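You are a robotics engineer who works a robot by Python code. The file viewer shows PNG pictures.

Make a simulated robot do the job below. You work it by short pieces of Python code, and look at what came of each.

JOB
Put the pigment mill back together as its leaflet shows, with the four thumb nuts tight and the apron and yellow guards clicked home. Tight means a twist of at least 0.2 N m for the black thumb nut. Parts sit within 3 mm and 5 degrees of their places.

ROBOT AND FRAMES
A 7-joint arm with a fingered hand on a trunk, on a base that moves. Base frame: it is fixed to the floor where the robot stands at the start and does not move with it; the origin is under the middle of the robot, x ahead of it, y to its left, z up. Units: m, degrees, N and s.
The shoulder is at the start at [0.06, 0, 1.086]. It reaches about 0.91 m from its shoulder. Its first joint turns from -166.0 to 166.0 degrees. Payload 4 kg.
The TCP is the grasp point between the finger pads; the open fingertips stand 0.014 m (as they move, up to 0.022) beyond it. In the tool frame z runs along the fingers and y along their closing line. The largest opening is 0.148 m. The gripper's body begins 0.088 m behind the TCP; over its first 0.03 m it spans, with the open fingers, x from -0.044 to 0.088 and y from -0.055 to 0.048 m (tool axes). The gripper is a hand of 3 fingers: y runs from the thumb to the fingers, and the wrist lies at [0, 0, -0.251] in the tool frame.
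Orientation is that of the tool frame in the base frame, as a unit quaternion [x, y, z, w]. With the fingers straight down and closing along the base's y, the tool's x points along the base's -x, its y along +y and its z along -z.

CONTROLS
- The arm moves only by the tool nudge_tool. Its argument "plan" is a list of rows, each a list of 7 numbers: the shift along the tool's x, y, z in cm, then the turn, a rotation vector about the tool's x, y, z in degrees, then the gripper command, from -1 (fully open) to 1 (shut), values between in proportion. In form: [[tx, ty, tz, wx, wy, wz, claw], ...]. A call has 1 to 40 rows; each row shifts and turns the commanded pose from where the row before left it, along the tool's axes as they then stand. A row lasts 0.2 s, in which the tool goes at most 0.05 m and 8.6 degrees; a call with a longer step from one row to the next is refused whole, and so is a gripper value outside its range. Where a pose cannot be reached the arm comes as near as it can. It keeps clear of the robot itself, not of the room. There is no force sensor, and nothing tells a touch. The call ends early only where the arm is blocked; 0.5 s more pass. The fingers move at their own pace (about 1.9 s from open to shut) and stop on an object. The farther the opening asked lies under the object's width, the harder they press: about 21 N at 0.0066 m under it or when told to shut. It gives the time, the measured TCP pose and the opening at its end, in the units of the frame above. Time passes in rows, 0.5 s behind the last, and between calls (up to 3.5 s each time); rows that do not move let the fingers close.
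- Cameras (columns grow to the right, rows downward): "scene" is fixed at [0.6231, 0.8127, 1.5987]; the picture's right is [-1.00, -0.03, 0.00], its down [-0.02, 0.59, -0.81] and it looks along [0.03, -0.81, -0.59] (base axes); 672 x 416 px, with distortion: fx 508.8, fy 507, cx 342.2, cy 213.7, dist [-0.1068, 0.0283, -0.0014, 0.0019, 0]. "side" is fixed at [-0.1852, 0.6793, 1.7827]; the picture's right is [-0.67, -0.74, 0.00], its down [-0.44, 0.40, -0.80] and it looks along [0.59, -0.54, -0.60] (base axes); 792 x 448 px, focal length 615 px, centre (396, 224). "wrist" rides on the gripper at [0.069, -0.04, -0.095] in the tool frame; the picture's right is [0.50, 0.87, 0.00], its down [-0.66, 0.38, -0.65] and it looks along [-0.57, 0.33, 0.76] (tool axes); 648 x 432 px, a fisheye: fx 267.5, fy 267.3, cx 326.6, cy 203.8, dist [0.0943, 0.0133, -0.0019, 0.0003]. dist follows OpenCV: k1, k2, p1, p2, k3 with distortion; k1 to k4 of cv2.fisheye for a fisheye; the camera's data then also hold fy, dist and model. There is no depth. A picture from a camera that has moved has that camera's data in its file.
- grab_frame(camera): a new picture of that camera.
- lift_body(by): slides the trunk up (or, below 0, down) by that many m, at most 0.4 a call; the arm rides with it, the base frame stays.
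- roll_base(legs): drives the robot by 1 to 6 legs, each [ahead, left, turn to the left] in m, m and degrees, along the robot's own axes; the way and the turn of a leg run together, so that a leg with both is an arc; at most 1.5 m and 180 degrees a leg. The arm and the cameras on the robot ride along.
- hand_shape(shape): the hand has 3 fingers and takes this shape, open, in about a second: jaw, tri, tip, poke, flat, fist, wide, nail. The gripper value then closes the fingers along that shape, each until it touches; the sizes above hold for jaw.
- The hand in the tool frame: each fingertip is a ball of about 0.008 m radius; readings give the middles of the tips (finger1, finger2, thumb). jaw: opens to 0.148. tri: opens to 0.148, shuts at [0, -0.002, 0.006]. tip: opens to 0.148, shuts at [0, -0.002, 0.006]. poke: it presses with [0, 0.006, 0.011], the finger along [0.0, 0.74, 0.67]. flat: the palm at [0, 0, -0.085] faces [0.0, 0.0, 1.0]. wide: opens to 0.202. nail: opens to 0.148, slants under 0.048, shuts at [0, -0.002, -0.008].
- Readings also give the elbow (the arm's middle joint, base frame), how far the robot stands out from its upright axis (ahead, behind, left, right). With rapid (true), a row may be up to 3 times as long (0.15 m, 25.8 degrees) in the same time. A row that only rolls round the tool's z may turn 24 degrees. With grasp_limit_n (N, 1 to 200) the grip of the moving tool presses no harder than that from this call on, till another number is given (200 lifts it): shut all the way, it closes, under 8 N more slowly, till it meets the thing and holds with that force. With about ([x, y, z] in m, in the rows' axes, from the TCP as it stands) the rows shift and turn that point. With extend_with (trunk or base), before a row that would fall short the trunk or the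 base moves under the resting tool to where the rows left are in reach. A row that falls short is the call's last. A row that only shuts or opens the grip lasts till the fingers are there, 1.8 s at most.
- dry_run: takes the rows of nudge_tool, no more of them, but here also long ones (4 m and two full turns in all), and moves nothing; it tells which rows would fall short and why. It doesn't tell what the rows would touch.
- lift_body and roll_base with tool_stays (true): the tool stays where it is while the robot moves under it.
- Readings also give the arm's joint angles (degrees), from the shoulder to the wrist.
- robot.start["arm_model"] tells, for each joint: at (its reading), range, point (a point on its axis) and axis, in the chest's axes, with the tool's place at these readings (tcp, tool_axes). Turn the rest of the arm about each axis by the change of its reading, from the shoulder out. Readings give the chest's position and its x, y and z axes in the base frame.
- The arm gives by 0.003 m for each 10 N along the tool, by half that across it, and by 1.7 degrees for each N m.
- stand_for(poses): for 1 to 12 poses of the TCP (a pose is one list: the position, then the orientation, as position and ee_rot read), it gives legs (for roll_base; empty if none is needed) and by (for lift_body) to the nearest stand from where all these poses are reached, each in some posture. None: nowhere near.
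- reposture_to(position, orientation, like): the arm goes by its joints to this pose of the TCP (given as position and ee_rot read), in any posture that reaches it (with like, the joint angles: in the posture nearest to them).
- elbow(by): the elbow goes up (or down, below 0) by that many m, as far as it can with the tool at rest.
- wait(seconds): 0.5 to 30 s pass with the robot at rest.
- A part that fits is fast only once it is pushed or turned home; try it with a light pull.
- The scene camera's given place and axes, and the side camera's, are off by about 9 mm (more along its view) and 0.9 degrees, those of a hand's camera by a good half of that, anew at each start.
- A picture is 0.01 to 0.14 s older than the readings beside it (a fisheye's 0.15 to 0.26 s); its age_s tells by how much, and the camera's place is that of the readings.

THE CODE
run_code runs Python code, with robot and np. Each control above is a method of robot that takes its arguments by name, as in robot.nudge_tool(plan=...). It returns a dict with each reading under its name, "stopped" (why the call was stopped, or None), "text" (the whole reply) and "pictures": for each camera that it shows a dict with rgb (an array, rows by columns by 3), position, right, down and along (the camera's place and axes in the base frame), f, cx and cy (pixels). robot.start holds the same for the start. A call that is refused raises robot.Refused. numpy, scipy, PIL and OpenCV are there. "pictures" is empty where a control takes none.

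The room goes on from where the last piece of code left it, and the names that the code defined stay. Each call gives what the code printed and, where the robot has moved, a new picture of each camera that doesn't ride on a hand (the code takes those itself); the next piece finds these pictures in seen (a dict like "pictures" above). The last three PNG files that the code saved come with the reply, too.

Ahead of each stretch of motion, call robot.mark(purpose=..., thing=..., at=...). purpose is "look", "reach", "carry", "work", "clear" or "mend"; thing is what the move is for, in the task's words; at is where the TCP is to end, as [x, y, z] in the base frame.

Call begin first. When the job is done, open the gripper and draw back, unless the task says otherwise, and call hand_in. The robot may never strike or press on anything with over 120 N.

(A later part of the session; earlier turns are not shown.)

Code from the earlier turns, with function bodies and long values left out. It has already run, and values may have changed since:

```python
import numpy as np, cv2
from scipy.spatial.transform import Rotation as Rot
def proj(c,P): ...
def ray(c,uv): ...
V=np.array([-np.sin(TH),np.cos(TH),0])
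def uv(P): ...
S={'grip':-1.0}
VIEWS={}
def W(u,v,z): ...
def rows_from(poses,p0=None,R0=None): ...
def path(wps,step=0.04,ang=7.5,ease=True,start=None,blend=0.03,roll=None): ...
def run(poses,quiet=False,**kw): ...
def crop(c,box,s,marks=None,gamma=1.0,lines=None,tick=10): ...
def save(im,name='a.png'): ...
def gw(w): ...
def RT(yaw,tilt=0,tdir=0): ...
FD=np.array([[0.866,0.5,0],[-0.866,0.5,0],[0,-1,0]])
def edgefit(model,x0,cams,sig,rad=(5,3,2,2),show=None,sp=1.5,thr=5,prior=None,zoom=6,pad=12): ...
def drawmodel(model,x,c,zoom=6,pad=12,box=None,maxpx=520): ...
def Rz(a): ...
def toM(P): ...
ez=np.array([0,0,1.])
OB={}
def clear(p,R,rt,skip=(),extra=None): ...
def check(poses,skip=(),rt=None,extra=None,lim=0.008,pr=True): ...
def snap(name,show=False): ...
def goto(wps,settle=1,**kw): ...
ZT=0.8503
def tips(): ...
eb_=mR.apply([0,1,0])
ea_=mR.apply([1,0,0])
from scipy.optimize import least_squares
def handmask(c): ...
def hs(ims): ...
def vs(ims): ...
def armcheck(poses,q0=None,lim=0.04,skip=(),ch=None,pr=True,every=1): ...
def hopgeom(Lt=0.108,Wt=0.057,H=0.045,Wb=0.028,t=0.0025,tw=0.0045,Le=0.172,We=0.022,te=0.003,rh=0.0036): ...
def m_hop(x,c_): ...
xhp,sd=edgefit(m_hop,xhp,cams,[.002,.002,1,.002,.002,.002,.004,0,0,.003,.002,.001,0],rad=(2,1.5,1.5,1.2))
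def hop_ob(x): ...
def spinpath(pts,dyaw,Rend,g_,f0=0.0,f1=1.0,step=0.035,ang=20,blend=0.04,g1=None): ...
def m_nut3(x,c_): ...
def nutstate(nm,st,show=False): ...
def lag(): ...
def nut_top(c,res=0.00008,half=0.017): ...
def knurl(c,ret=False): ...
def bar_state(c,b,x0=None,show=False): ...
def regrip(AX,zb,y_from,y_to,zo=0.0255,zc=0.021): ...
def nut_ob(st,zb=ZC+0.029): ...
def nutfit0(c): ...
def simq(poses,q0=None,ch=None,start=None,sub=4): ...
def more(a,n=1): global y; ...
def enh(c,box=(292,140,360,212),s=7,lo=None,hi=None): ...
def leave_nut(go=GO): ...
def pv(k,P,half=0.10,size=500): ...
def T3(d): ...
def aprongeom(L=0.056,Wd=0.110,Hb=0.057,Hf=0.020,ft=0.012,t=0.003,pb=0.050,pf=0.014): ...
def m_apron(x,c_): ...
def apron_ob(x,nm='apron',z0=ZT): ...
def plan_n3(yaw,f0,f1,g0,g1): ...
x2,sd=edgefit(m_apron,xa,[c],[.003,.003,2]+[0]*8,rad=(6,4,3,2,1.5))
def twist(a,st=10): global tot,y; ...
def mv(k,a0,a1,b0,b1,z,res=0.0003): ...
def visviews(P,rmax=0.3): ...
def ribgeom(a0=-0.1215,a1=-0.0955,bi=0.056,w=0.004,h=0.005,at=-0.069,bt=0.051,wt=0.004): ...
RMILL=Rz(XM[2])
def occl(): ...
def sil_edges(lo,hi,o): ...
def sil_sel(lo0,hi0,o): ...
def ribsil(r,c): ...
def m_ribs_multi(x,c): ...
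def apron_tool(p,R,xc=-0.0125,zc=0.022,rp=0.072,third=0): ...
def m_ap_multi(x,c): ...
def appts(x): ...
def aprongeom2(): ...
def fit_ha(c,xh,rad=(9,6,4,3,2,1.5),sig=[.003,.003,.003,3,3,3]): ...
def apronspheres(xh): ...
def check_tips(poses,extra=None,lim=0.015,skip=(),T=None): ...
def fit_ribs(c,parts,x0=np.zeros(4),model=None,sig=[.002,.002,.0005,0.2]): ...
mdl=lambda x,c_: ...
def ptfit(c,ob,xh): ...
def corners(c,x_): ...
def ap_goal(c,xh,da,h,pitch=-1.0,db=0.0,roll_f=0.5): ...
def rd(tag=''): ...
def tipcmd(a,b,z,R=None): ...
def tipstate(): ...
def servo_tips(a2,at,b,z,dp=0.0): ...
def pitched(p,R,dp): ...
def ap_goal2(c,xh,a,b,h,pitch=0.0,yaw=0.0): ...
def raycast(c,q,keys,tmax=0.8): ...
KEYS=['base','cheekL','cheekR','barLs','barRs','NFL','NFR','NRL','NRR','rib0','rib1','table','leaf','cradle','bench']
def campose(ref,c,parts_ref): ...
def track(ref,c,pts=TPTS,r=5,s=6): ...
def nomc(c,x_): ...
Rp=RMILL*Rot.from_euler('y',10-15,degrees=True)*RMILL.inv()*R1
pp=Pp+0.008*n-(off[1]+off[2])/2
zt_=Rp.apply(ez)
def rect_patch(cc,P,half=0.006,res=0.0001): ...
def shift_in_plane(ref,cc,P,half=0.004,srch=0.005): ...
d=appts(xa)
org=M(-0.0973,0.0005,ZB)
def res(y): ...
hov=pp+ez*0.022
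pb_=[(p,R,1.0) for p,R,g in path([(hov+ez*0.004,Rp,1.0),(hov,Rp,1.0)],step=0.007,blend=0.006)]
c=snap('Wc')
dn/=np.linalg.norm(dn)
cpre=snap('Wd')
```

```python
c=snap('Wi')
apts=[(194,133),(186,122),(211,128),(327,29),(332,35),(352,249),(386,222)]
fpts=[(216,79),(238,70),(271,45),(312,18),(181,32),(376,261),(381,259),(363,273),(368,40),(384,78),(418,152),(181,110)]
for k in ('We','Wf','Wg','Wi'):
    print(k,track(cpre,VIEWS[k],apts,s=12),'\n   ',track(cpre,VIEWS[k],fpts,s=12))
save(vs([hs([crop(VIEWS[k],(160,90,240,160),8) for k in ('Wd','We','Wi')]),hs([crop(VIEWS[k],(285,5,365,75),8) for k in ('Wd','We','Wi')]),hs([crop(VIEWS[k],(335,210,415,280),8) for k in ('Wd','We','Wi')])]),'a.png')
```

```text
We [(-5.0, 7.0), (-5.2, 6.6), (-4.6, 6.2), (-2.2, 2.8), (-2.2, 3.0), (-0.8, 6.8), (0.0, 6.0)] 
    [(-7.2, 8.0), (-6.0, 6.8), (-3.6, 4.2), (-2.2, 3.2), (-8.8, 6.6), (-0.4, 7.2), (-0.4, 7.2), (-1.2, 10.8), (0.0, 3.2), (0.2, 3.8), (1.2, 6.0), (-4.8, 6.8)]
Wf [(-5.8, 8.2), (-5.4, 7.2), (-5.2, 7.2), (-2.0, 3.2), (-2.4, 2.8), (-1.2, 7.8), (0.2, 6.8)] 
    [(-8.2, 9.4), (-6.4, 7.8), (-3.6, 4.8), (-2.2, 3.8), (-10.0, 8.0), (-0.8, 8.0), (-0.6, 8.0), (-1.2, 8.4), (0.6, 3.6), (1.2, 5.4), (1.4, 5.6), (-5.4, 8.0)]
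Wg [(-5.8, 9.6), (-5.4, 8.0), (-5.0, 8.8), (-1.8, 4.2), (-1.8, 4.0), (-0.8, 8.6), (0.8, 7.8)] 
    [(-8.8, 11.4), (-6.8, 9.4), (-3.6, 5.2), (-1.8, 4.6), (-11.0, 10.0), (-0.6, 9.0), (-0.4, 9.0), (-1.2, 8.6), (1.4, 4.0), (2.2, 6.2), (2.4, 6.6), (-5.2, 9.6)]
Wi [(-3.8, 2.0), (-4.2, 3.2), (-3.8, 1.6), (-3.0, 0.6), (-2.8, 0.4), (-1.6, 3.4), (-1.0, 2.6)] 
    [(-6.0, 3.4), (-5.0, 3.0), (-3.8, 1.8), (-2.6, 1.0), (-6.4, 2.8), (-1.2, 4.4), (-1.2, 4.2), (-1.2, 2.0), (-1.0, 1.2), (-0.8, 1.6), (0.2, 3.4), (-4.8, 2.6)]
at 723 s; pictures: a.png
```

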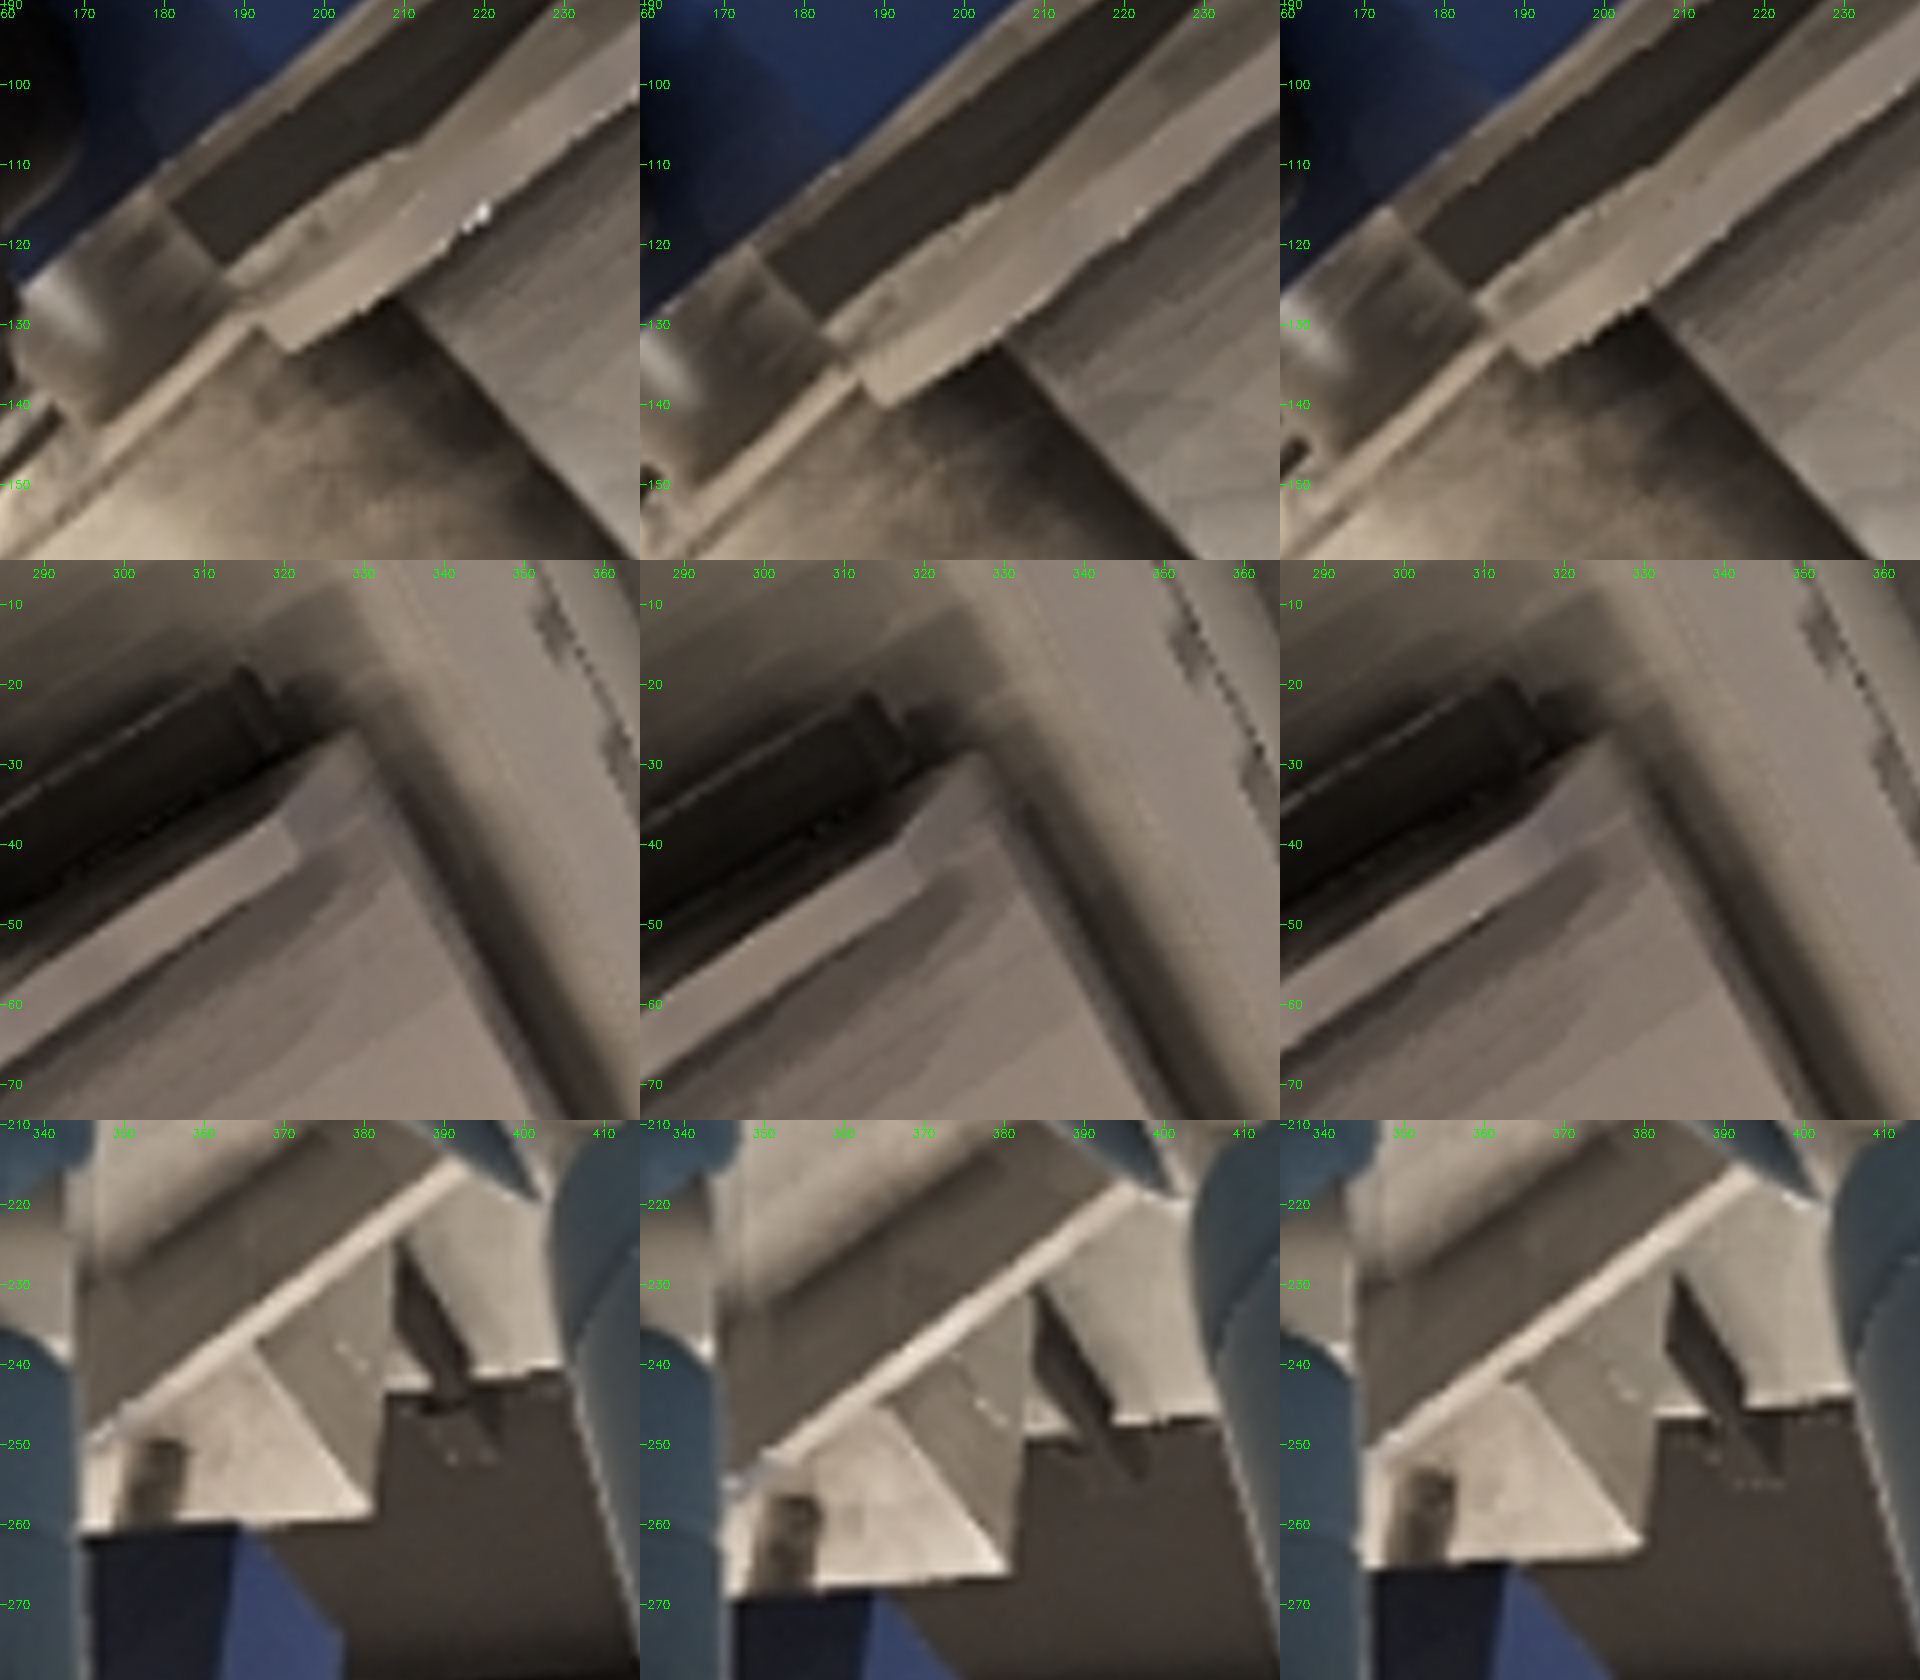

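```python
print(KEYS)
def relshift(ref,cc,apts,fpts,Pa):
    Pf,ok=raycast(ref,np.array(fpts,float),KEYS)
    df=np.array(track(ref,cc,fpts,s=12)); da=np.array(track(ref,cc,apts,s=12))
    def mov(P,y): return proj(ref,Rot.from_rotvec(y[3:]).apply(P-ref['P'])+ref['P']+y[:3])-proj(ref,P)
    so=least_squares(lambda y:np.r_[(mov(Pf[ok],y)-df[ok]).ravel(),y[3:]/0.02],np.zeros(6),loss='cauchy',f_scale=0.3,x_scale=[.001]*3+[.005]*3)
    rel=da-mov(Pa,so.x)
    J=np.stack([(proj(ref,Pa+e*0.001)-proj(ref,Pa)).ravel() for e in (ea_,eb_,ez)],1)
    s2=least_squares(lambda y:np.r_[(J@y-rel.ravel())/0.3,y/1.5],np.zeros(3),loss='cauchy')
    s3=least_squares(lambda y:(J[:,2]*y-rel.ravel())/0.3,np.zeros(1),loss='cauchy')
    return np.round(rel,1).tolist(),np.round(s2.x,2),np.round(s3.x,2),np.round(np.median(np.abs(so.fun)),2)
ak=['ntb_i','ntb_o','npb','nbf','npf','ftb_i','ftf_i']
Pa=np.array([org+RMILL.apply(d[k]) for k in ak]); print(np.round(proj(cpre,Pa)))
# put the 3D points on the rays of the tracked pixels
Pa=np.array([cpre['position']+ray(cpre,q)*np.linalg.norm(P-cpre['position']) for q,P in zip(apts,Pa)]).reshape(-1,3)
for k in ('We','Wf','Wg','Wi'): print(k,relshift(cpre,VIEWS[k],apts,fpts,Pa))
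```

```text
['base', 'cheekL', 'cheekR', 'barLs', 'barRs', 'NFL', 'NFR', 'NRL', 'NRR', 'rib0', 'rib1', 'table', 'leaf', 'cradle', 'bench']
[[195. 135.]
 [191. 131.]
 [206. 123.]
 [328.  26.]
 [327.  35.]
 [317. 260.]
 [405. 201.]]
We ([[2.5, -0.0], [2.6, -0.0], [1.9, -0.6], [-0.5, -0.7], [-0.5, -0.6], [0.6, -3.2], [0.3, -3.5]], array([-0.15, -0.36,  0.41]), array([-0.49]), np.float64(0.19))
Wf ([[2.6, -2.8], [3.5, -3.4], [2.1, -2.9], [-0.7, -1.0], [-1.2, -2.1], [0.0, -3.3], [0.3, -4.0]], array([ 0.34, -0.08, -2.52]), array([-2.35]), np.float64(0.15))
Wg ([[-2.2, -2.5], [-1.5, -4.1], [-1.8, -2.3], [-0.4, -3.4], [-0.5, -4.4], [0.2, 0.2], [1.6, -0.8]], array([-0.96, -1.58,  0.73]), array([0.15]), np.float64(1.05))
Wi ([[0.0, -0.7], [-0.3, 0.6], [-0.4, -1.0], [-1.3, -0.6], [-1.2, -0.8], [-0.3, -0.1], [-0.0, -0.7]], array([ 0.06, -0.33, -0.23]), array([-0.04]), np.float64(0.43))
at 723 s; pictures: none, as the robot has not moved
```

```python
def hp_(im):
    g=cv2.cvtColor(im,cv2.COLOR_RGB2GRAY).astype(np.float32); return np.log(g+10)-cv2.GaussianBlur(np.log(g+10),(0,0),5)
def direct(ref,cc,qs,P,y0,free,piv,base=None,sig=0.8):
    """photometric alignment of 3D points P (seen at qs in ref) into cc by a rigid shift"""
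    A=cv2.GaussianBlur(hp_(ref['rgb']),(0,0),sig); B=cv2.GaussianBlur(hp_(cc['rgb']),(0,0),sig)
    from scipy.ndimage import map_coordinates as mc
    a=mc(A,[qs[:,1],qs[:,0]],order=1)
    def T(P,y,piv): return Rot.from_rotvec(y[3:]*0.01).apply(P-piv)+piv+y[:3]*1e-3
    def res(z):
        y=np.array(y0,float); y[free]=z; Q=T(P,y,piv)
        if base is not None: Q=T(Q,*base)
        q=proj(cc,Q); return mc(B,[q[:,1],q[:,0]],order=1,mode='nearest')-a
    so=least_squares(res,np.array(y0,float)[free],loss='cauchy',f_scale=0.05,diff_step=None,jac=lambda z:np.stack([(res(z+e*0.05)-res(z-e*0.05))/0.1 for e in np.eye(len(z))],1))
    y=np.array(y0,float); y[free]=so.x; return y,np.sqrt(np.mean(so.fun**2))
def edgepix(ref,mask,n=4000):
    A=cv2.GaussianBlur(hp_(ref['rgb']),(0,0),0.8); g=np.hypot(cv2.Sobel(A,5,1,0),cv2.Sobel(A,5,0,1))*mask
    j=np.argsort(-g.ravel())[:n]; j=j[g.ravel()[j]>0.15]; return np.stack([j%648,j//648],1).astype(float)
ref=cpre
hm=cv2.erode(handmask(ref).astype(np.uint8),np.ones((17,17)))
am=np.zeros((432,648),np.uint8); hull=cv2.convexHull(proj(ref,np.array([org+RMILL.apply(v) for v in d.values()])).astype(np.int32)); cv2.fillConvexPoly(am,hull,1)
yy,xx=np.mgrid[:432,:648]; circ=(np.hypot(xx-326,yy-204)<300)&(yy>8)
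qf=edgepix(ref,hm*(1-cv2.dilate(am,np.ones((13,13))))*circ); KK=KEYS+['seatR0','seatR1','seatR2']
Pf,ok=raycast(ref,qf,KK); near=ok&(np.linalg.norm(Pf-ref['position'],axis=1)<0.3); qf,Pf=qf[near],Pf[near]
# apron edge pixels: sample along its model edges and take the pixels around them
segs=[('ntb_i','ntf_i'),('ntb_i','ntb_o'),('ftb_i','ftf_i'),('npb','fpb'),('ntf_o','nbf'),('ntf_i','ntf_o')]
qa=[];Pa_=[]
for s0,s1 in segs:
    for t in np.linspace(0,1,60):
        P=org+RMILL.apply(np.array(d[s0])*(1-t)+np.array(d[s1])*t); q=proj(ref,P[None])[0]
        for dx in range(-3,4):
            for dy in range(-3,4):
                x_,y_=int(q[0]+dx),int(q[1]+dy)
                if 0<=y_<432 and hm[y_,x_]: qa.append((x_,y_)); Pa_.append(np.linalg.norm(P-ref['position']))
qa,j=np.unique(np.array(qa),axis=0,return_index=True); qa=qa.astype(float); D=np.array([np.ravel(ray(ref,x)) for x in qa]); D/=np.linalg.norm(D,axis=1)[:,None]; Pa_=ref['position']+D*np.array(Pa_)[j][:,None]
for k in ('We','Wf','Wg','Wi'):
    cc=VIEWS[k]; y,_=direct(ref,cc,qf,Pf,np.zeros(6),list(range(6)),org,sig=2.0); y,e=direct(ref,cc,qf,Pf,y,list(range(6)),org)
    ya,_=direct(ref,cc,qa,Pa_,np.zeros(6),[0,1,2],org,base=(y,org),sig=1.5); ya,e2=direct(ref,cc,qa,Pa_,ya,[0,1,2],org,base=(y,org))
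    yz,e3=direct(ref,cc,qa,Pa_,np.zeros(6),[2],org,base=(y,org))
    print(k,np.round(y,2),round(e,3),'apron',np.round(RMILL.inv().apply(ya[:3]),2),round(e2,3),'z only',np.round(yz[2],2),round(e3,3))
im=ref['rgb'].copy(); im[qf[:,1].astype(int),qf[:,0].astype(int)]=(0,255,0); im[qa[:,1].astype(int),qa[:,0].astype(int)]=(255,0,255); save(cv2.resize(im,None,fx=2,fy=2),'a.png')
```

```text
We [-0.4   0.22  1.02  0.04 -0.14  0.  ] 0.253 apron [ 0.24 -0.24 -1.12] 0.06 z only -1.03 0.102
Wf [ 0.19 -0.21  1.    0.06 -0.1  -0.04] 0.255 apron [ 0.29 -0.23 -1.11] 0.061 z only -1.0 0.097
Wg [ 0.79 -0.26  1.33 -0.21 -0.17 -0.11] 0.283 apron [ 0.26 -0.17 -1.15] 0.064 z only -1.16 0.09
Wi [-0.5  -0.78  0.26 -0.3   0.24 -0.04] 0.387 apron [-0.2  -0.31  2.55] 0.061 z only 2.35 0.099
at 723 s; pictures: a.png
```

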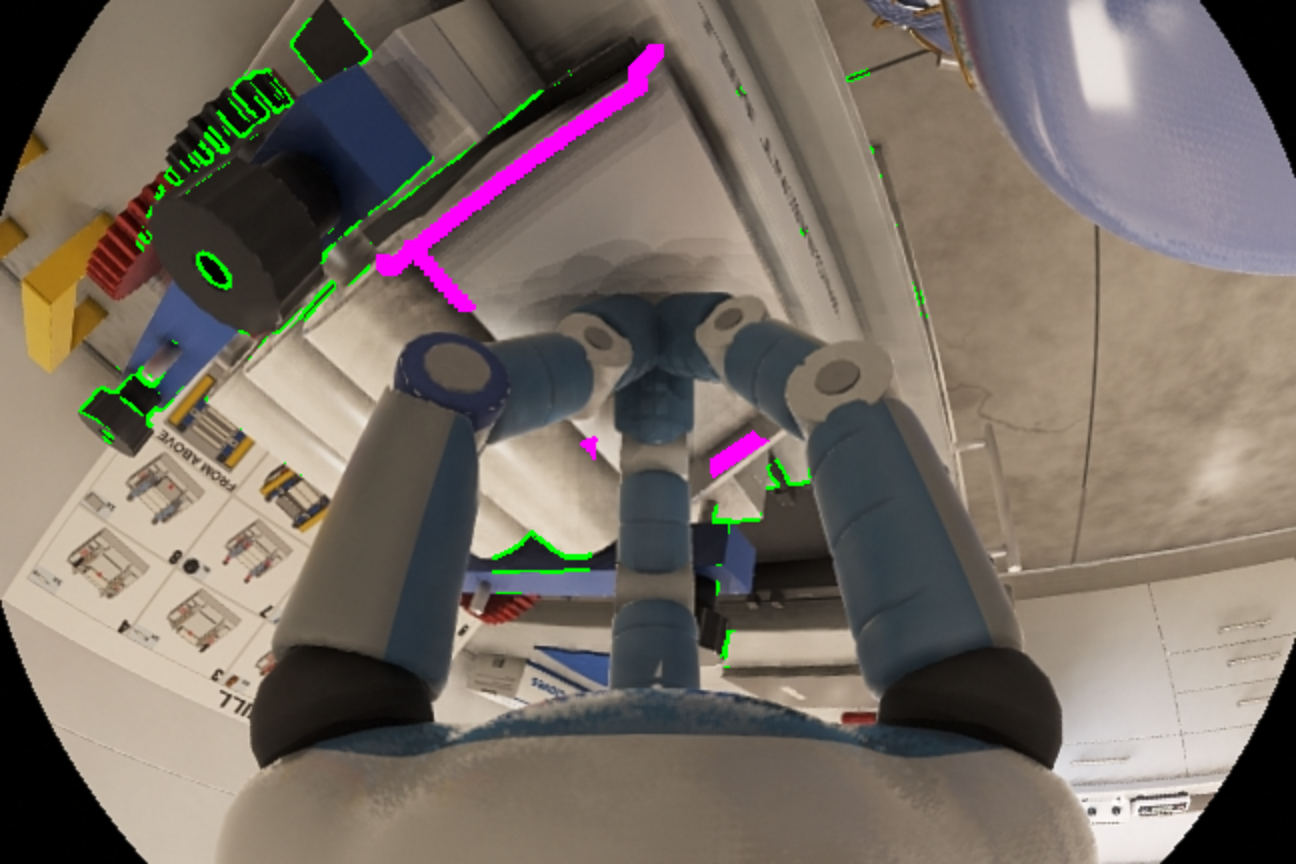

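```python
cc=VIEWS['Wi']
for z0 in (2,3,4):
    y,_=direct(ref,cc,qf,Pf,np.array([-0.5,-1,z0,0,0,0]),list(range(6)),org,sig=2.5); y,e=direct(ref,cc,qf,Pf,y,list(range(6)),org)
    ya,_=direct(ref,cc,qa,Pa_,np.zeros(6),[0,1,2],org,base=(y,org),sig=1.5); ya,e2=direct(ref,cc,qa,Pa_,ya,[0,1,2],org,base=(y,org))
    print(np.round(y,2),round(e,3),'apron',np.round(RMILL.inv().apply(ya[:3]),2),round(e2,3))
print(toM(cc['P']),toM(ref['P']),S['r']['position'],toM(S['cp']))
```

```text
[-0.67 -0.68  3.91 -0.05  0.05 -0.07] 0.246 apron [ 0.09 -0.36 -1.12] 0.06
[-0.67 -0.68  3.91 -0.05  0.05 -0.07] 0.246 apron [ 0.09 -0.36 -1.12] 0.06
[-0.67 -0.68  3.91 -0.05  0.05 -0.07] 0.246 apron [ 0.09 -0.36 -1.12] 0.06
[-0.1046  0.0013  0.9667] [-0.1036  0.0013  0.9662] [0.5022, -0.1047, 0.9662] [-0.1041 -0.0001  0.9662]
at 723 s; pictures: none, as the robot has not moved
```

```python
hop_ob(xhp); print(OB['wallR'][0:1],OB['wallR'][2:])
def hop_grasp(x,tilt=5,dep=0.014):
    Rh=Rz(x[2]); Wd=x[4]-(x[4]-x[6])*dep/x[5]; half=Wd/2+0.0065; r=2*half/1.5
    R=RT(180+x[2],tilt,-90+x[2])
    cen=W(x[0],x[1],ZT+x[5]-dep)
    return cen-R.apply([0,-(r-half),0.006]),R,r
for tl in (0,4,8):
    pG,RG,r=hop_grasp(xhp,tl); print(tl,np.round(uv(pG),4),round(r,4),np.round(uv(RG.apply([0,0,1])),2),np.round(uv(RG.apply(FD[2])),2),np.round([uv(pG+RG.apply(FD[i]*r+[0,0,0.006])) for i in range(3)],4).tolist())
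    for rr in (r,0.056,0.06):
        print('  ',rr,{k:round(v*1000,1) for k,v in clear(pG,RG,rr).items() if v<0.02})
```

```text
(array([0., 0., 0.]),) (array([-1., -1.,  0.]), array([ 2.   , -0.606,  2.   ]))
0 [ 0.7132 -0.5605  0.8847] 0.0401 [ 0.  0. -1.] [0.02 1.   0.  ] [[0.7475, -0.5813, 0.8787], [0.6781, -0.5798, 0.8787], [0.714, -0.5204, 0.8787]]
   0.04010159018257713 {'wallR': np.float64(1.7), 'hop0': np.float64(12.8), 'hop1': np.float64(2.7), 'hop2': np.float64(-3.4), 'hop3': np.float64(-5.3)}
   0.056 {'wallR': np.float64(0.8), 'hop0': np.float64(17.8), 'hop1': np.float64(9.3), 'hop2': np.float64(4.5), 'hop3': np.float64(1.9)}
   0.06 {'wallR': np.float64(0.6), 'hop0': np.float64(19.3), 'hop1': np.float64(11.1), 'hop2': np.float64(6.5), 'hop3': np.float64(3.9)}
4 [ 0.7132 -0.5601  0.8854] 0.0401 [-0.   -0.07 -1.  ] [ 0.02  1.   -0.07] [[0.7475, -0.5812, 0.8808], [0.6781, -0.5798, 0.8808], [0.714, -0.5205, 0.8766]]
   0.04010159018257713 {'table': np.float64(18.9), 'wallR': np.float64(5.6), 'hop0': np.float64(11.0), 'hop1': np.float64(1.3), 'hop2': np.float64(-3.6), 'hop3': np.float64(-6.4)}
   0.056 {'table': np.float64(17.8), 'wallR': np.float64(3.5), 'hop0': np.float64(19.6), 'hop1': np.float64(10.5), 'hop2': np.float64(4.4), 'hop3': np.float64(1.4)}
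   0.06 {'table': np.float64(17.5), 'wallR': np.float64(2.4), 'hop1': np.float64(12.2), 'hop2': np.float64(6.4), 'hop3': np.float64(3.4)}
8 [ 0.7132 -0.5596  0.886 ] 0.0401 [-0.   -0.14 -0.99] [ 0.02  0.99 -0.14] [[0.7475, -0.581, 0.8829], [0.6781, -0.5795, 0.8829], [0.714, -0.5207, 0.8745]]
   0.04010159018257713 {'table': np.float64(16.8), 'wallR': np.float64(9.5), 'hop0': np.float64(9.2), 'hop1': np.float64(0.1), 'hop2': np.float64(-3.6), 'hop3': np.float64(-6.8), 'hopear': np.float64(19.4)}
   0.056 {'table': np.float64(14.6), 'wallR': np.float64(5.4), 'hop1': np.float64(11.8), 'hop2': np.float64(4.3), 'hop3': np.float64(0.9)}
   0.06 {'table': np.float64(14.0), 'wallR': np.float64(4.3), 'hop1': np.float64(13.5), 'hop2': np.float64(6.3), 'hop3': np.float64(2.6)}
at 723 s; pictures: none, as the robot has not moved
```

```python
for tl in (8,11,14):
    pG,RG,r=hop_grasp(xhp,tl,0.015)
    for rr in (0.056,0.06,0.065):
        o=[clear(pG+ez*h,RG,rr) for h in np.linspace(0,0.03,7)]
        print(tl,rr,{k:round(float(min(x[k] for x in o))*1000,1) for k in ('wallR','hop3','table')})
pG,RG,r=hop_grasp(xhp,11,0.015)
gO=gw(2*(0.060-0.008))
H1=pG+ez*0.085+V*0.02
ps=spinpath([S['cp']+ez*0.10,W(0.56,-0.40,1.09),H1+ez*0.05+V*0.02,H1],-(385-179),RG,1.0,f0=0.12,f1=0.92,g1=gO,blend=0.08)
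Q,E,e=simq(ps,sub=2); print(len(ps),e); print(np.round(Q[::2])); print(np.round(E[::2],3))
check(ps,lim=0.03); armcheck(ps);
```

```text
8 0.056 {'wallR': 5.4, 'hop3': 0.8, 'table': 13.6}
8 0.06 {'wallR': 4.4, 'hop3': 2.5, 'table': 13.0}
8 0.065 {'wallR': 3.1, 'hop3': 5.2, 'table': 12.3}
11 0.056 {'wallR': 7.0, 'hop3': 0.1, 'table': 11.2}
11 0.06 {'wallR': 6.0, 'hop3': 1.8, 'table': 10.4}
11 0.065 {'wallR': 3.9, 'hop3': 4.5, 'table': 9.5}
14 0.056 {'wallR': 8.6, 'hop3': -0.5, 'table': 8.8}
14 0.06 {'wallR': 6.9, 'hop3': 1.2, 'table': 7.8}
14 0.065 {'wallR': 4.4, 'hop3': 4.0, 'table': 6.6}
17 2.2246808744852355e-06
[[ -24.  -23.  -14.  137.   -9.   51. -104.]
 [ -23.  -25.  -12.  126.   -9.   64.  -99.]
 [ -15.  -17.  -13.  116.   -9.   70.  -82.]
 [  -8.   -7.  -16.  104.   -8.   74.  -56.]
 [  -3.    4.  -21.   92.   -3.   78.  -27.]
 [  -1.   16.  -26.   82.    2.   78.    5.]
 [   1.   29.  -32.   69.    8.   80.   35.]
 [   5.   43.  -35.   52.   14.   84.   57.]
 [   7.   47.  -35.   53.   15.   80.   58.]]
[[ 0.089 -0.314  1.324]
 [ 0.079 -0.314  1.321]
 [ 0.116 -0.289  1.333]
 [ 0.174 -0.275  1.339]
 [ 0.237 -0.274  1.334]
 [ 0.3   -0.278  1.315]
 [ 0.366 -0.285  1.28 ]
 [ 0.425 -0.309  1.226]
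 [ 0.438 -0.319  1.208]]
clearance mm {'wallR': (26.0, 16), 'seatR2': (24.4, 0), 'NFR': (17.8, 0), 'NFL': (19.9, 0), 'apronSP1': (28.0, 0), 'apronSP2': (21.7, 0), 'apronSP3': (17.9, 0), 'apronSP4': (14.1, 0), 'apronSP5': (15.6, 0)}
arm clearance {} ik err mm 0.0 q end [  7.  47. -35.  53.  16.  80.  57.]
at 723 s; pictures: none, as the robot has not moved
```

```python
robot.mark(purpose='reach',thing='hopper',at=[float(x) for x in pG])
run(ps+[ps[-1]]); c=snap('Xa'); print(tips())
x_,sd=edgefit(m_hop,xhp,[c],[.004,.004,2]+[0]*10,rad=(8,5,3,2,1.5)); print(x_,sd[:3],edgefit.q)
save([crop(c,(0,0,648,432),1.5,tick=50),drawmodel(m_hop,x_,c,4,maxpx=950)],'a.png')
```

```text
Traceback (most recent call last):
  File "code434", line 3, in <module>
    run(ps+[ps[-1]]); c=snap('Xa'); print(tips())
    ~~~^^^^^^^^^^^^^
  File "code8", line 46, in run
    r=upd(robot.nudge_tool(plan=rows_from(ch),**kw))
          ~~~~~~~~~~~~~~~~^^^^^^^^^^^^^^^^^^^^^^^^^
Refused: row 4 steps farther than a row can; nothing moved
at 723 s; pictures: scene, side
```

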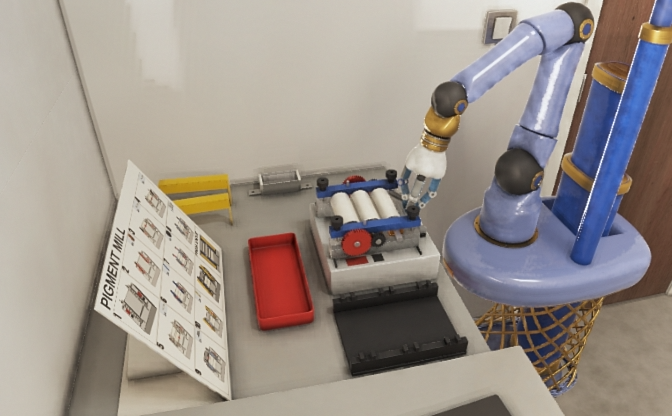

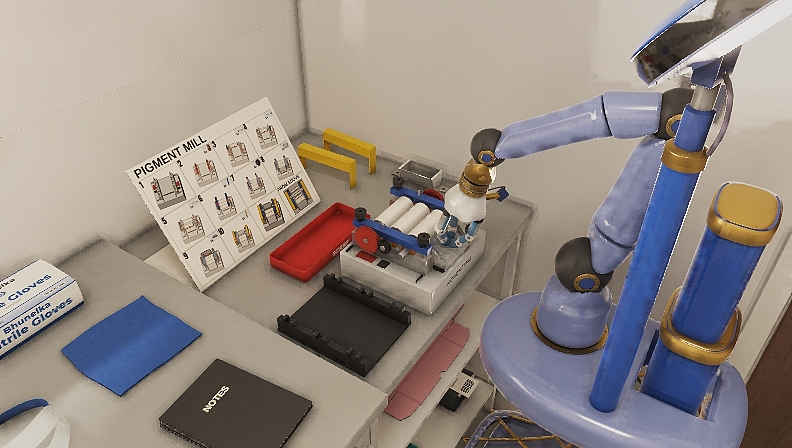

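```python
ps=spinpath([S['cp']+ez*0.10,W(0.56,-0.40,1.09),H1+ez*0.05+V*0.02,H1],-(385-179),RG,1.0,f0=0.10,f1=0.95,g1=gO,blend=0.08,ang=7.9)
rw=np.array(rows_from(ps)); print(len(ps),np.linalg.norm(rw[:,3:6],axis=1).max(),np.linalg.norm(rw[:,:3],axis=1).max())
if check(ps,lim=0.03)>0.008:
    run(ps+[ps[-1]]); c=snap('Xa'); print(tips())
    x_,sd=edgefit(m_hop,xhp,[c],[.004,.004,2]+[0]*10,rad=(8,5,3,2,1.5)); print(x_,sd[:3],edgefit.q)
    save([crop(c,(0,0,648,432),1.5,tick=50),drawmodel(m_hop,x_,c,4,maxpx=950)],'a.png')
```

```text
30 7.885685265718911 3.4225053372438414
clearance mm {'wallR': (26.0, 29), 'seatR2': (24.5, 0), 'NFR': (17.9, 0), 'NFL': (20.0, 0), 'apronSP1': (28.3, 0), 'apronSP2': (22.0, 0), 'apronSP3': (18.2, 0), 'apronSP4': (14.4, 0), 'apronSP5': (15.8, 0)}
t 729.7 stop None p [ 0.8322 -0.3258  0.9699] err mm [ 0.3  1.6 -0.6] deg [ 0.    0.12 -0.  ] w 0.1006 q [8.1, 46.5, -32.8, 53.5, 13.7, 79.7, 58.6] trunk [-0.434, 0.156]
[[52.2, 29.8, 5.8], [-50.9, 29.4, 5.9], [0.0, -59.5, 6.4]]
[ 0.7122 -0.55    0.2488  0.1066  0.0549  0.0424  0.0315  0.0027  0.004   0.1733  0.0239  0.0033  0.0037] [0.0001 0.     0.0695] (510, 0.26364448631958226)
at 730 s; pictures: scene, side, a.png
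```

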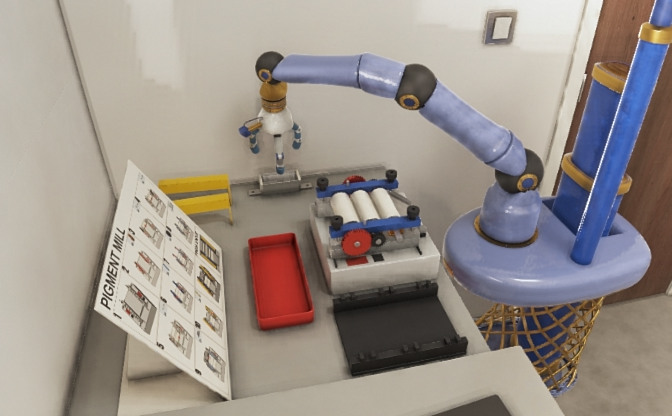

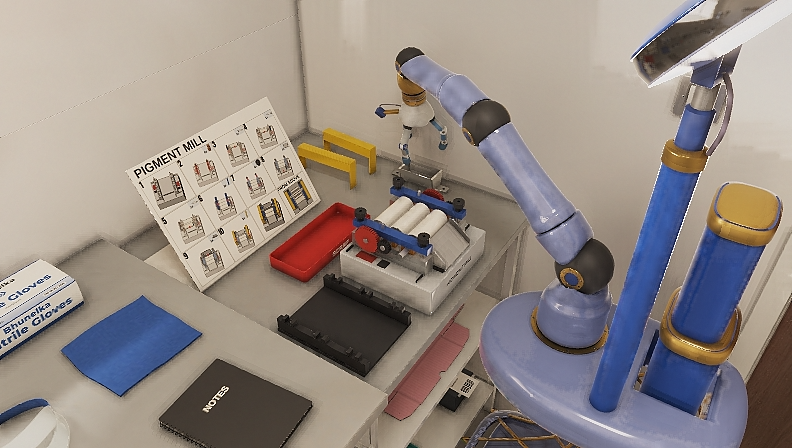

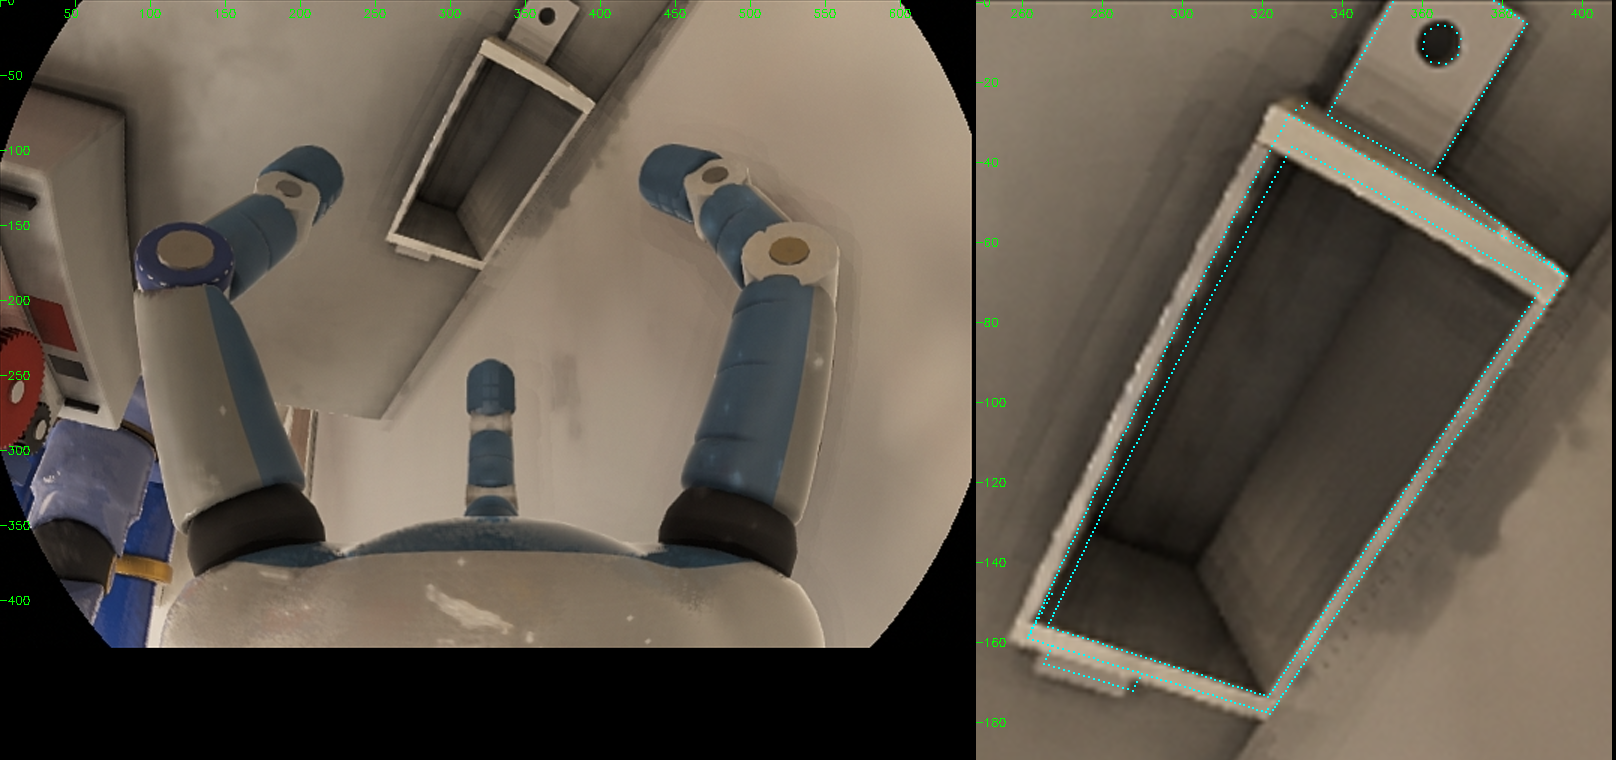

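```python
E_,_=hopgeom(*xhp[3:]); Ph_=W(xhp[0],xhp[1],ZT)+Rz(xhp[2]).apply(np.array(E_)[:8,0])
vv=visviews(Ph_,0.4); print(vv)
c=snap('Xa')
x0=x_.copy(); x0[4]=0.058; x0[1]+=0.0015; x0[5]=0.044
x1,sd=edgefit(m_hop,x0,[c],[.004,.004,2,.003,.003,.003,.003,.001,.001,.002,.002,0,0.0003],rad=(3,2,1.5,1.5)); print(x1,edgefit.q)
save([drawmodel(m_hop,x1,c,4.5,maxpx=950)]+[crop(c,(250,0,410,190),4.5,gamma=0.6)],'a.png')
```

```text
[('w2', np.float64(1.0), np.float64(0.33)), ('B6a', np.float64(0.8), np.float64(0.23)), ('Ma', np.float64(1.0), np.float64(0.19)), ('Mb', np.float64(0.9), np.float64(0.15)), ('Or', np.float64(0.8), np.float64(0.36)), ('Ot', np.float64(1.0), np.float64(0.35)), ('Xa', np.float64(1.0), np.float64(0.2))]
[ 0.7107 -0.5491 -0.1017  0.1096  0.0588  0.0411  0.0351  0.0031  0.0059  0.1765  0.0244  0.0033  0.0037] (553, 0.09729351574658707)
at 730 s; pictures: a.png
```

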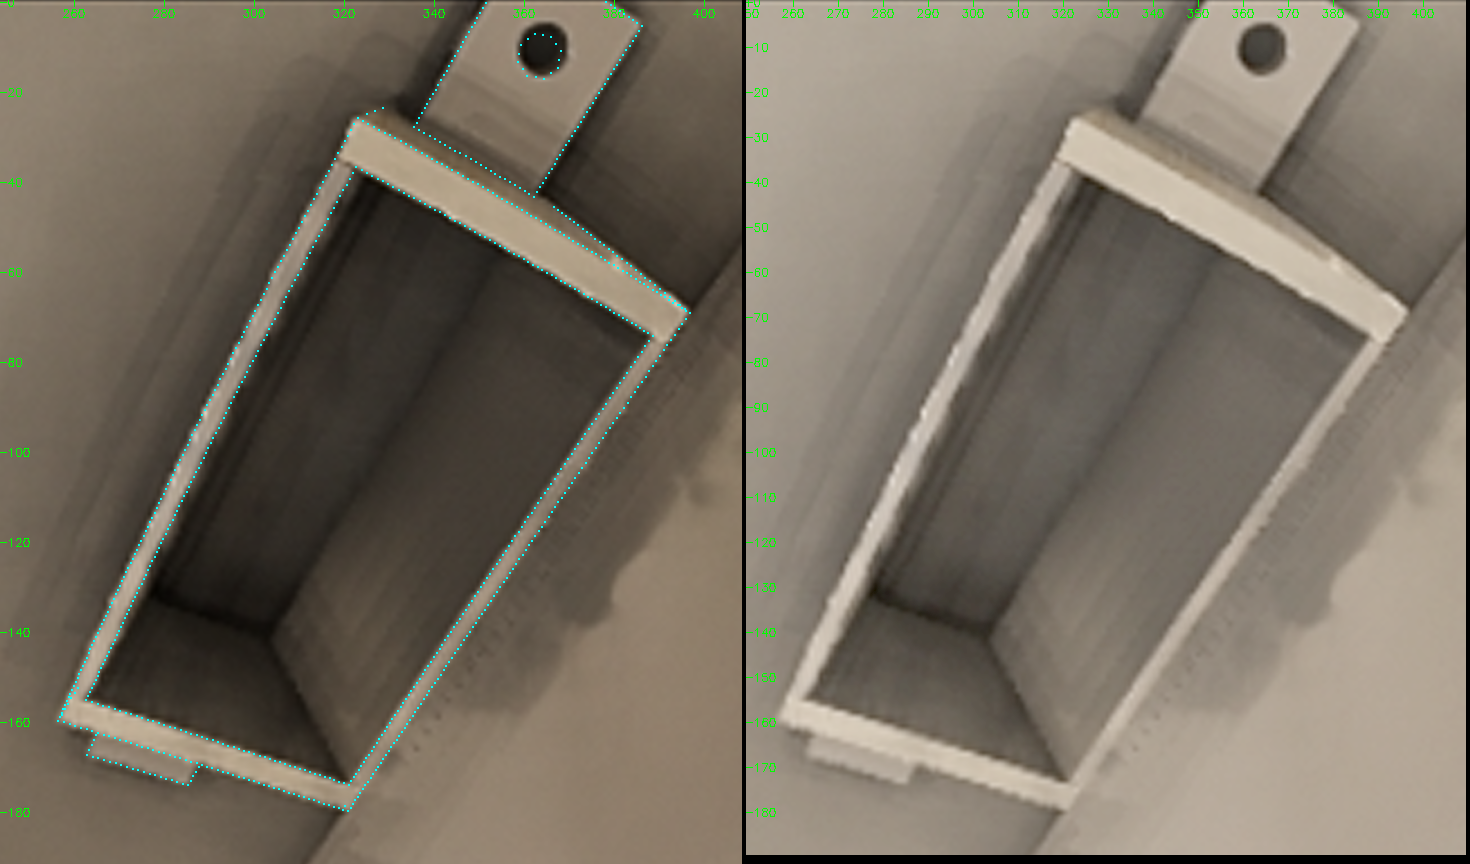

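```python
ks=['Xa','Ma','Mb','B6a']; cams=[VIEWS[k] for k in ks]
def m_hopj(x,c_):
    i=[j for j,cc in enumerate(cams) if cc is c_][0]; o=x[13+4*i:17+4*i]
    return [(*hopgeom(*x[3:13]),W(x[0],x[1],ZT)+o[:3],Rz(x[2]+o[3]))]
x0=np.r_[x1,np.zeros(16)]; x0[3]=0.108; x0[4]=0.058; x0[5]=0.043; x0[9]=0.174
# first place each view on its own
for i,cc in enumerate(cams):
    sg=np.zeros(29); sg[13+4*i:17+4*i]=[.003,.003,.001,0.6]
    x0,_=edgefit(m_hopj,x0,[cc],sg,rad=(4,3,2,1.5))
x2,sd=edgefit(m_hopj,x0,cams,[0,0,0,.003,.003,.003,.003,.001,.001,.002,.002,0.0005,0.0003]+[.003,.003,.002,0.6]*4,rad=(2.5,2,1.5,1.5)); print(np.round(x2[3:13]*1000,2),np.round(sd[3:13]*1000,2),edgefit.q); print(x2[13:].reshape(4,4))
save(vs([hs([drawmodel(m_hopj,x2,cc,5,maxpx=800) for cc in cams[:2]]),hs([drawmodel(m_hopj,x2,cc,5,maxpx=800) for cc in cams[2:]])]),'a.png')
```

```text
[107.99  57.72  41.65  33.98   2.94   5.97 173.84  23.94   4.45   4.45] [0.14 0.1  0.27 0.34 0.05 0.04 0.24 0.08 0.27 0.07] (2130, 0.1230409483283236)
[[ 0.0008  0.0014  0.0022 -0.0101]
 [ 0.0015  0.0013  0.0019 -0.1348]
 [ 0.0012  0.0011  0.0016 -0.0271]
 [-0.0001  0.0017  0.0019  0.0315]]
at 730 s; pictures: a.png
```

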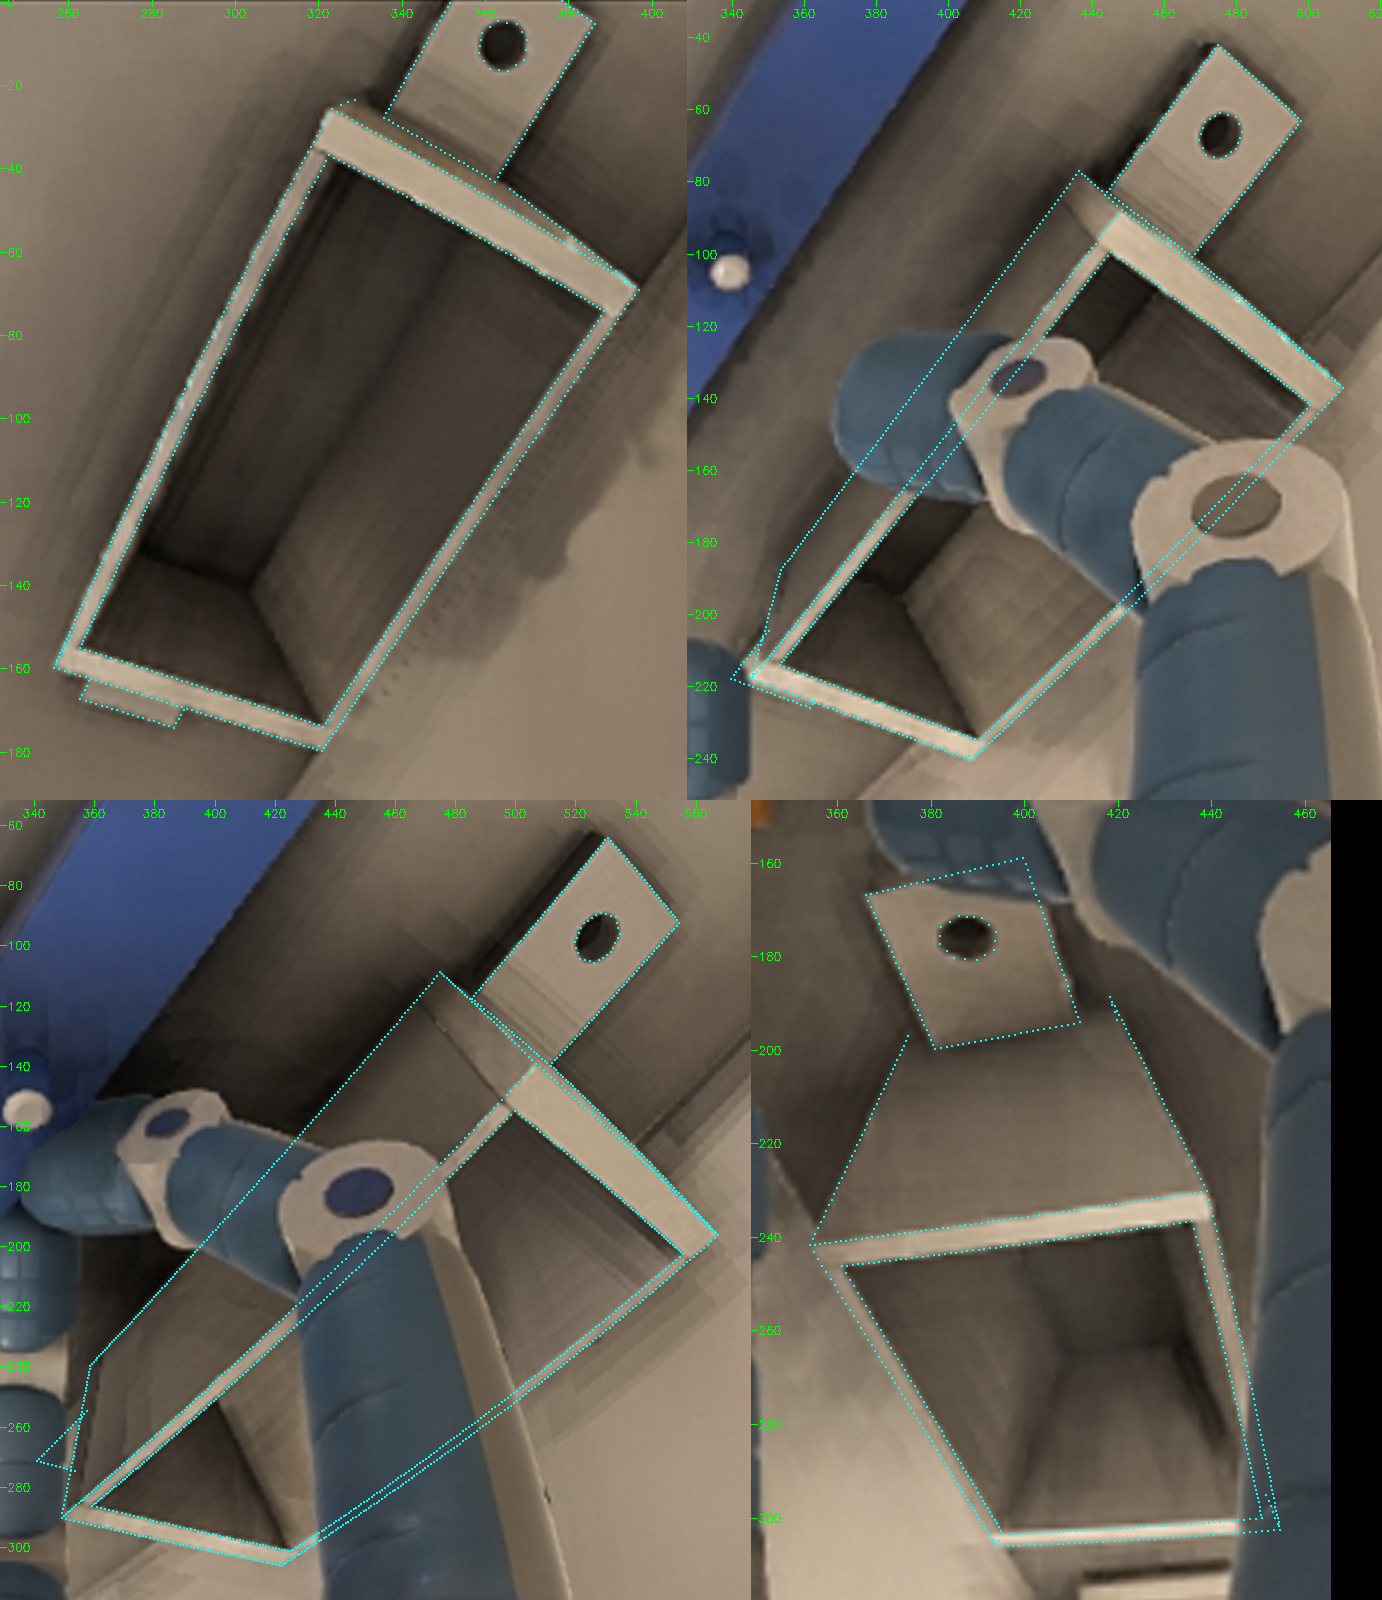

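```python
xhp=np.array([0.7118,-0.548,-0.1,0.108,0.0577,0.0433,0.0325,0.003,0.006,0.174,0.024,0.006,0.0044])
xhp,sd=edgefit(m_hop,xhp,[VIEWS['Xa']],[.003,.003,1]+[0]*10,rad=(3,2,1.5)); print(xhp[:3],edgefit.q); hop_ob(xhp)
pG,RG,r=hop_grasp(xhp,11,0.016); print(uv(pG),r)
gO=gw(2*(0.063-0.008))
off=S['p']-S['cp']; print(np.round(uv(off)*1000,1))
ps=path([(pG+ez*0.04,RG,gO),(pG+ez*0.022,RG,gO)],step=0.02,blend=0.02)
check(ps,lim=0.02); check([(pG+ez*h,RG,gO) for h in (0.02,0.01,0)],lim=0.02)
# the wall line in the picture
c=VIEWS['Xa']; L=[proj(c,np.array([W(u_,v_,ZT) for u_ in np.linspace(0.4,0.85,30)])) for v_ in (-0.598,-0.606)]
save(crop(c,(230,0,480,300),4,lines=L,gamma=0.7),'a.png')
```

```text
[ 0.7116 -0.5482 -0.1124] (561, 0.19854108170362955)
[ 0.7116 -0.5571  0.8854] 0.04092548113933795
[ 0.7  1.5 -0.6]
clearance mm {'wallR': (7.9, 3), 'hop2': (18.3, 4), 'hop3': (10.0, 4)}
clearance mm {'table': (9.8, 2), 'wallR': (7.9, 0), 'hop1': (14.3, 2), 'hop2': (6.5, 2), 'hop3': (2.0, 2)}
at 730 s; pictures: a.png
```

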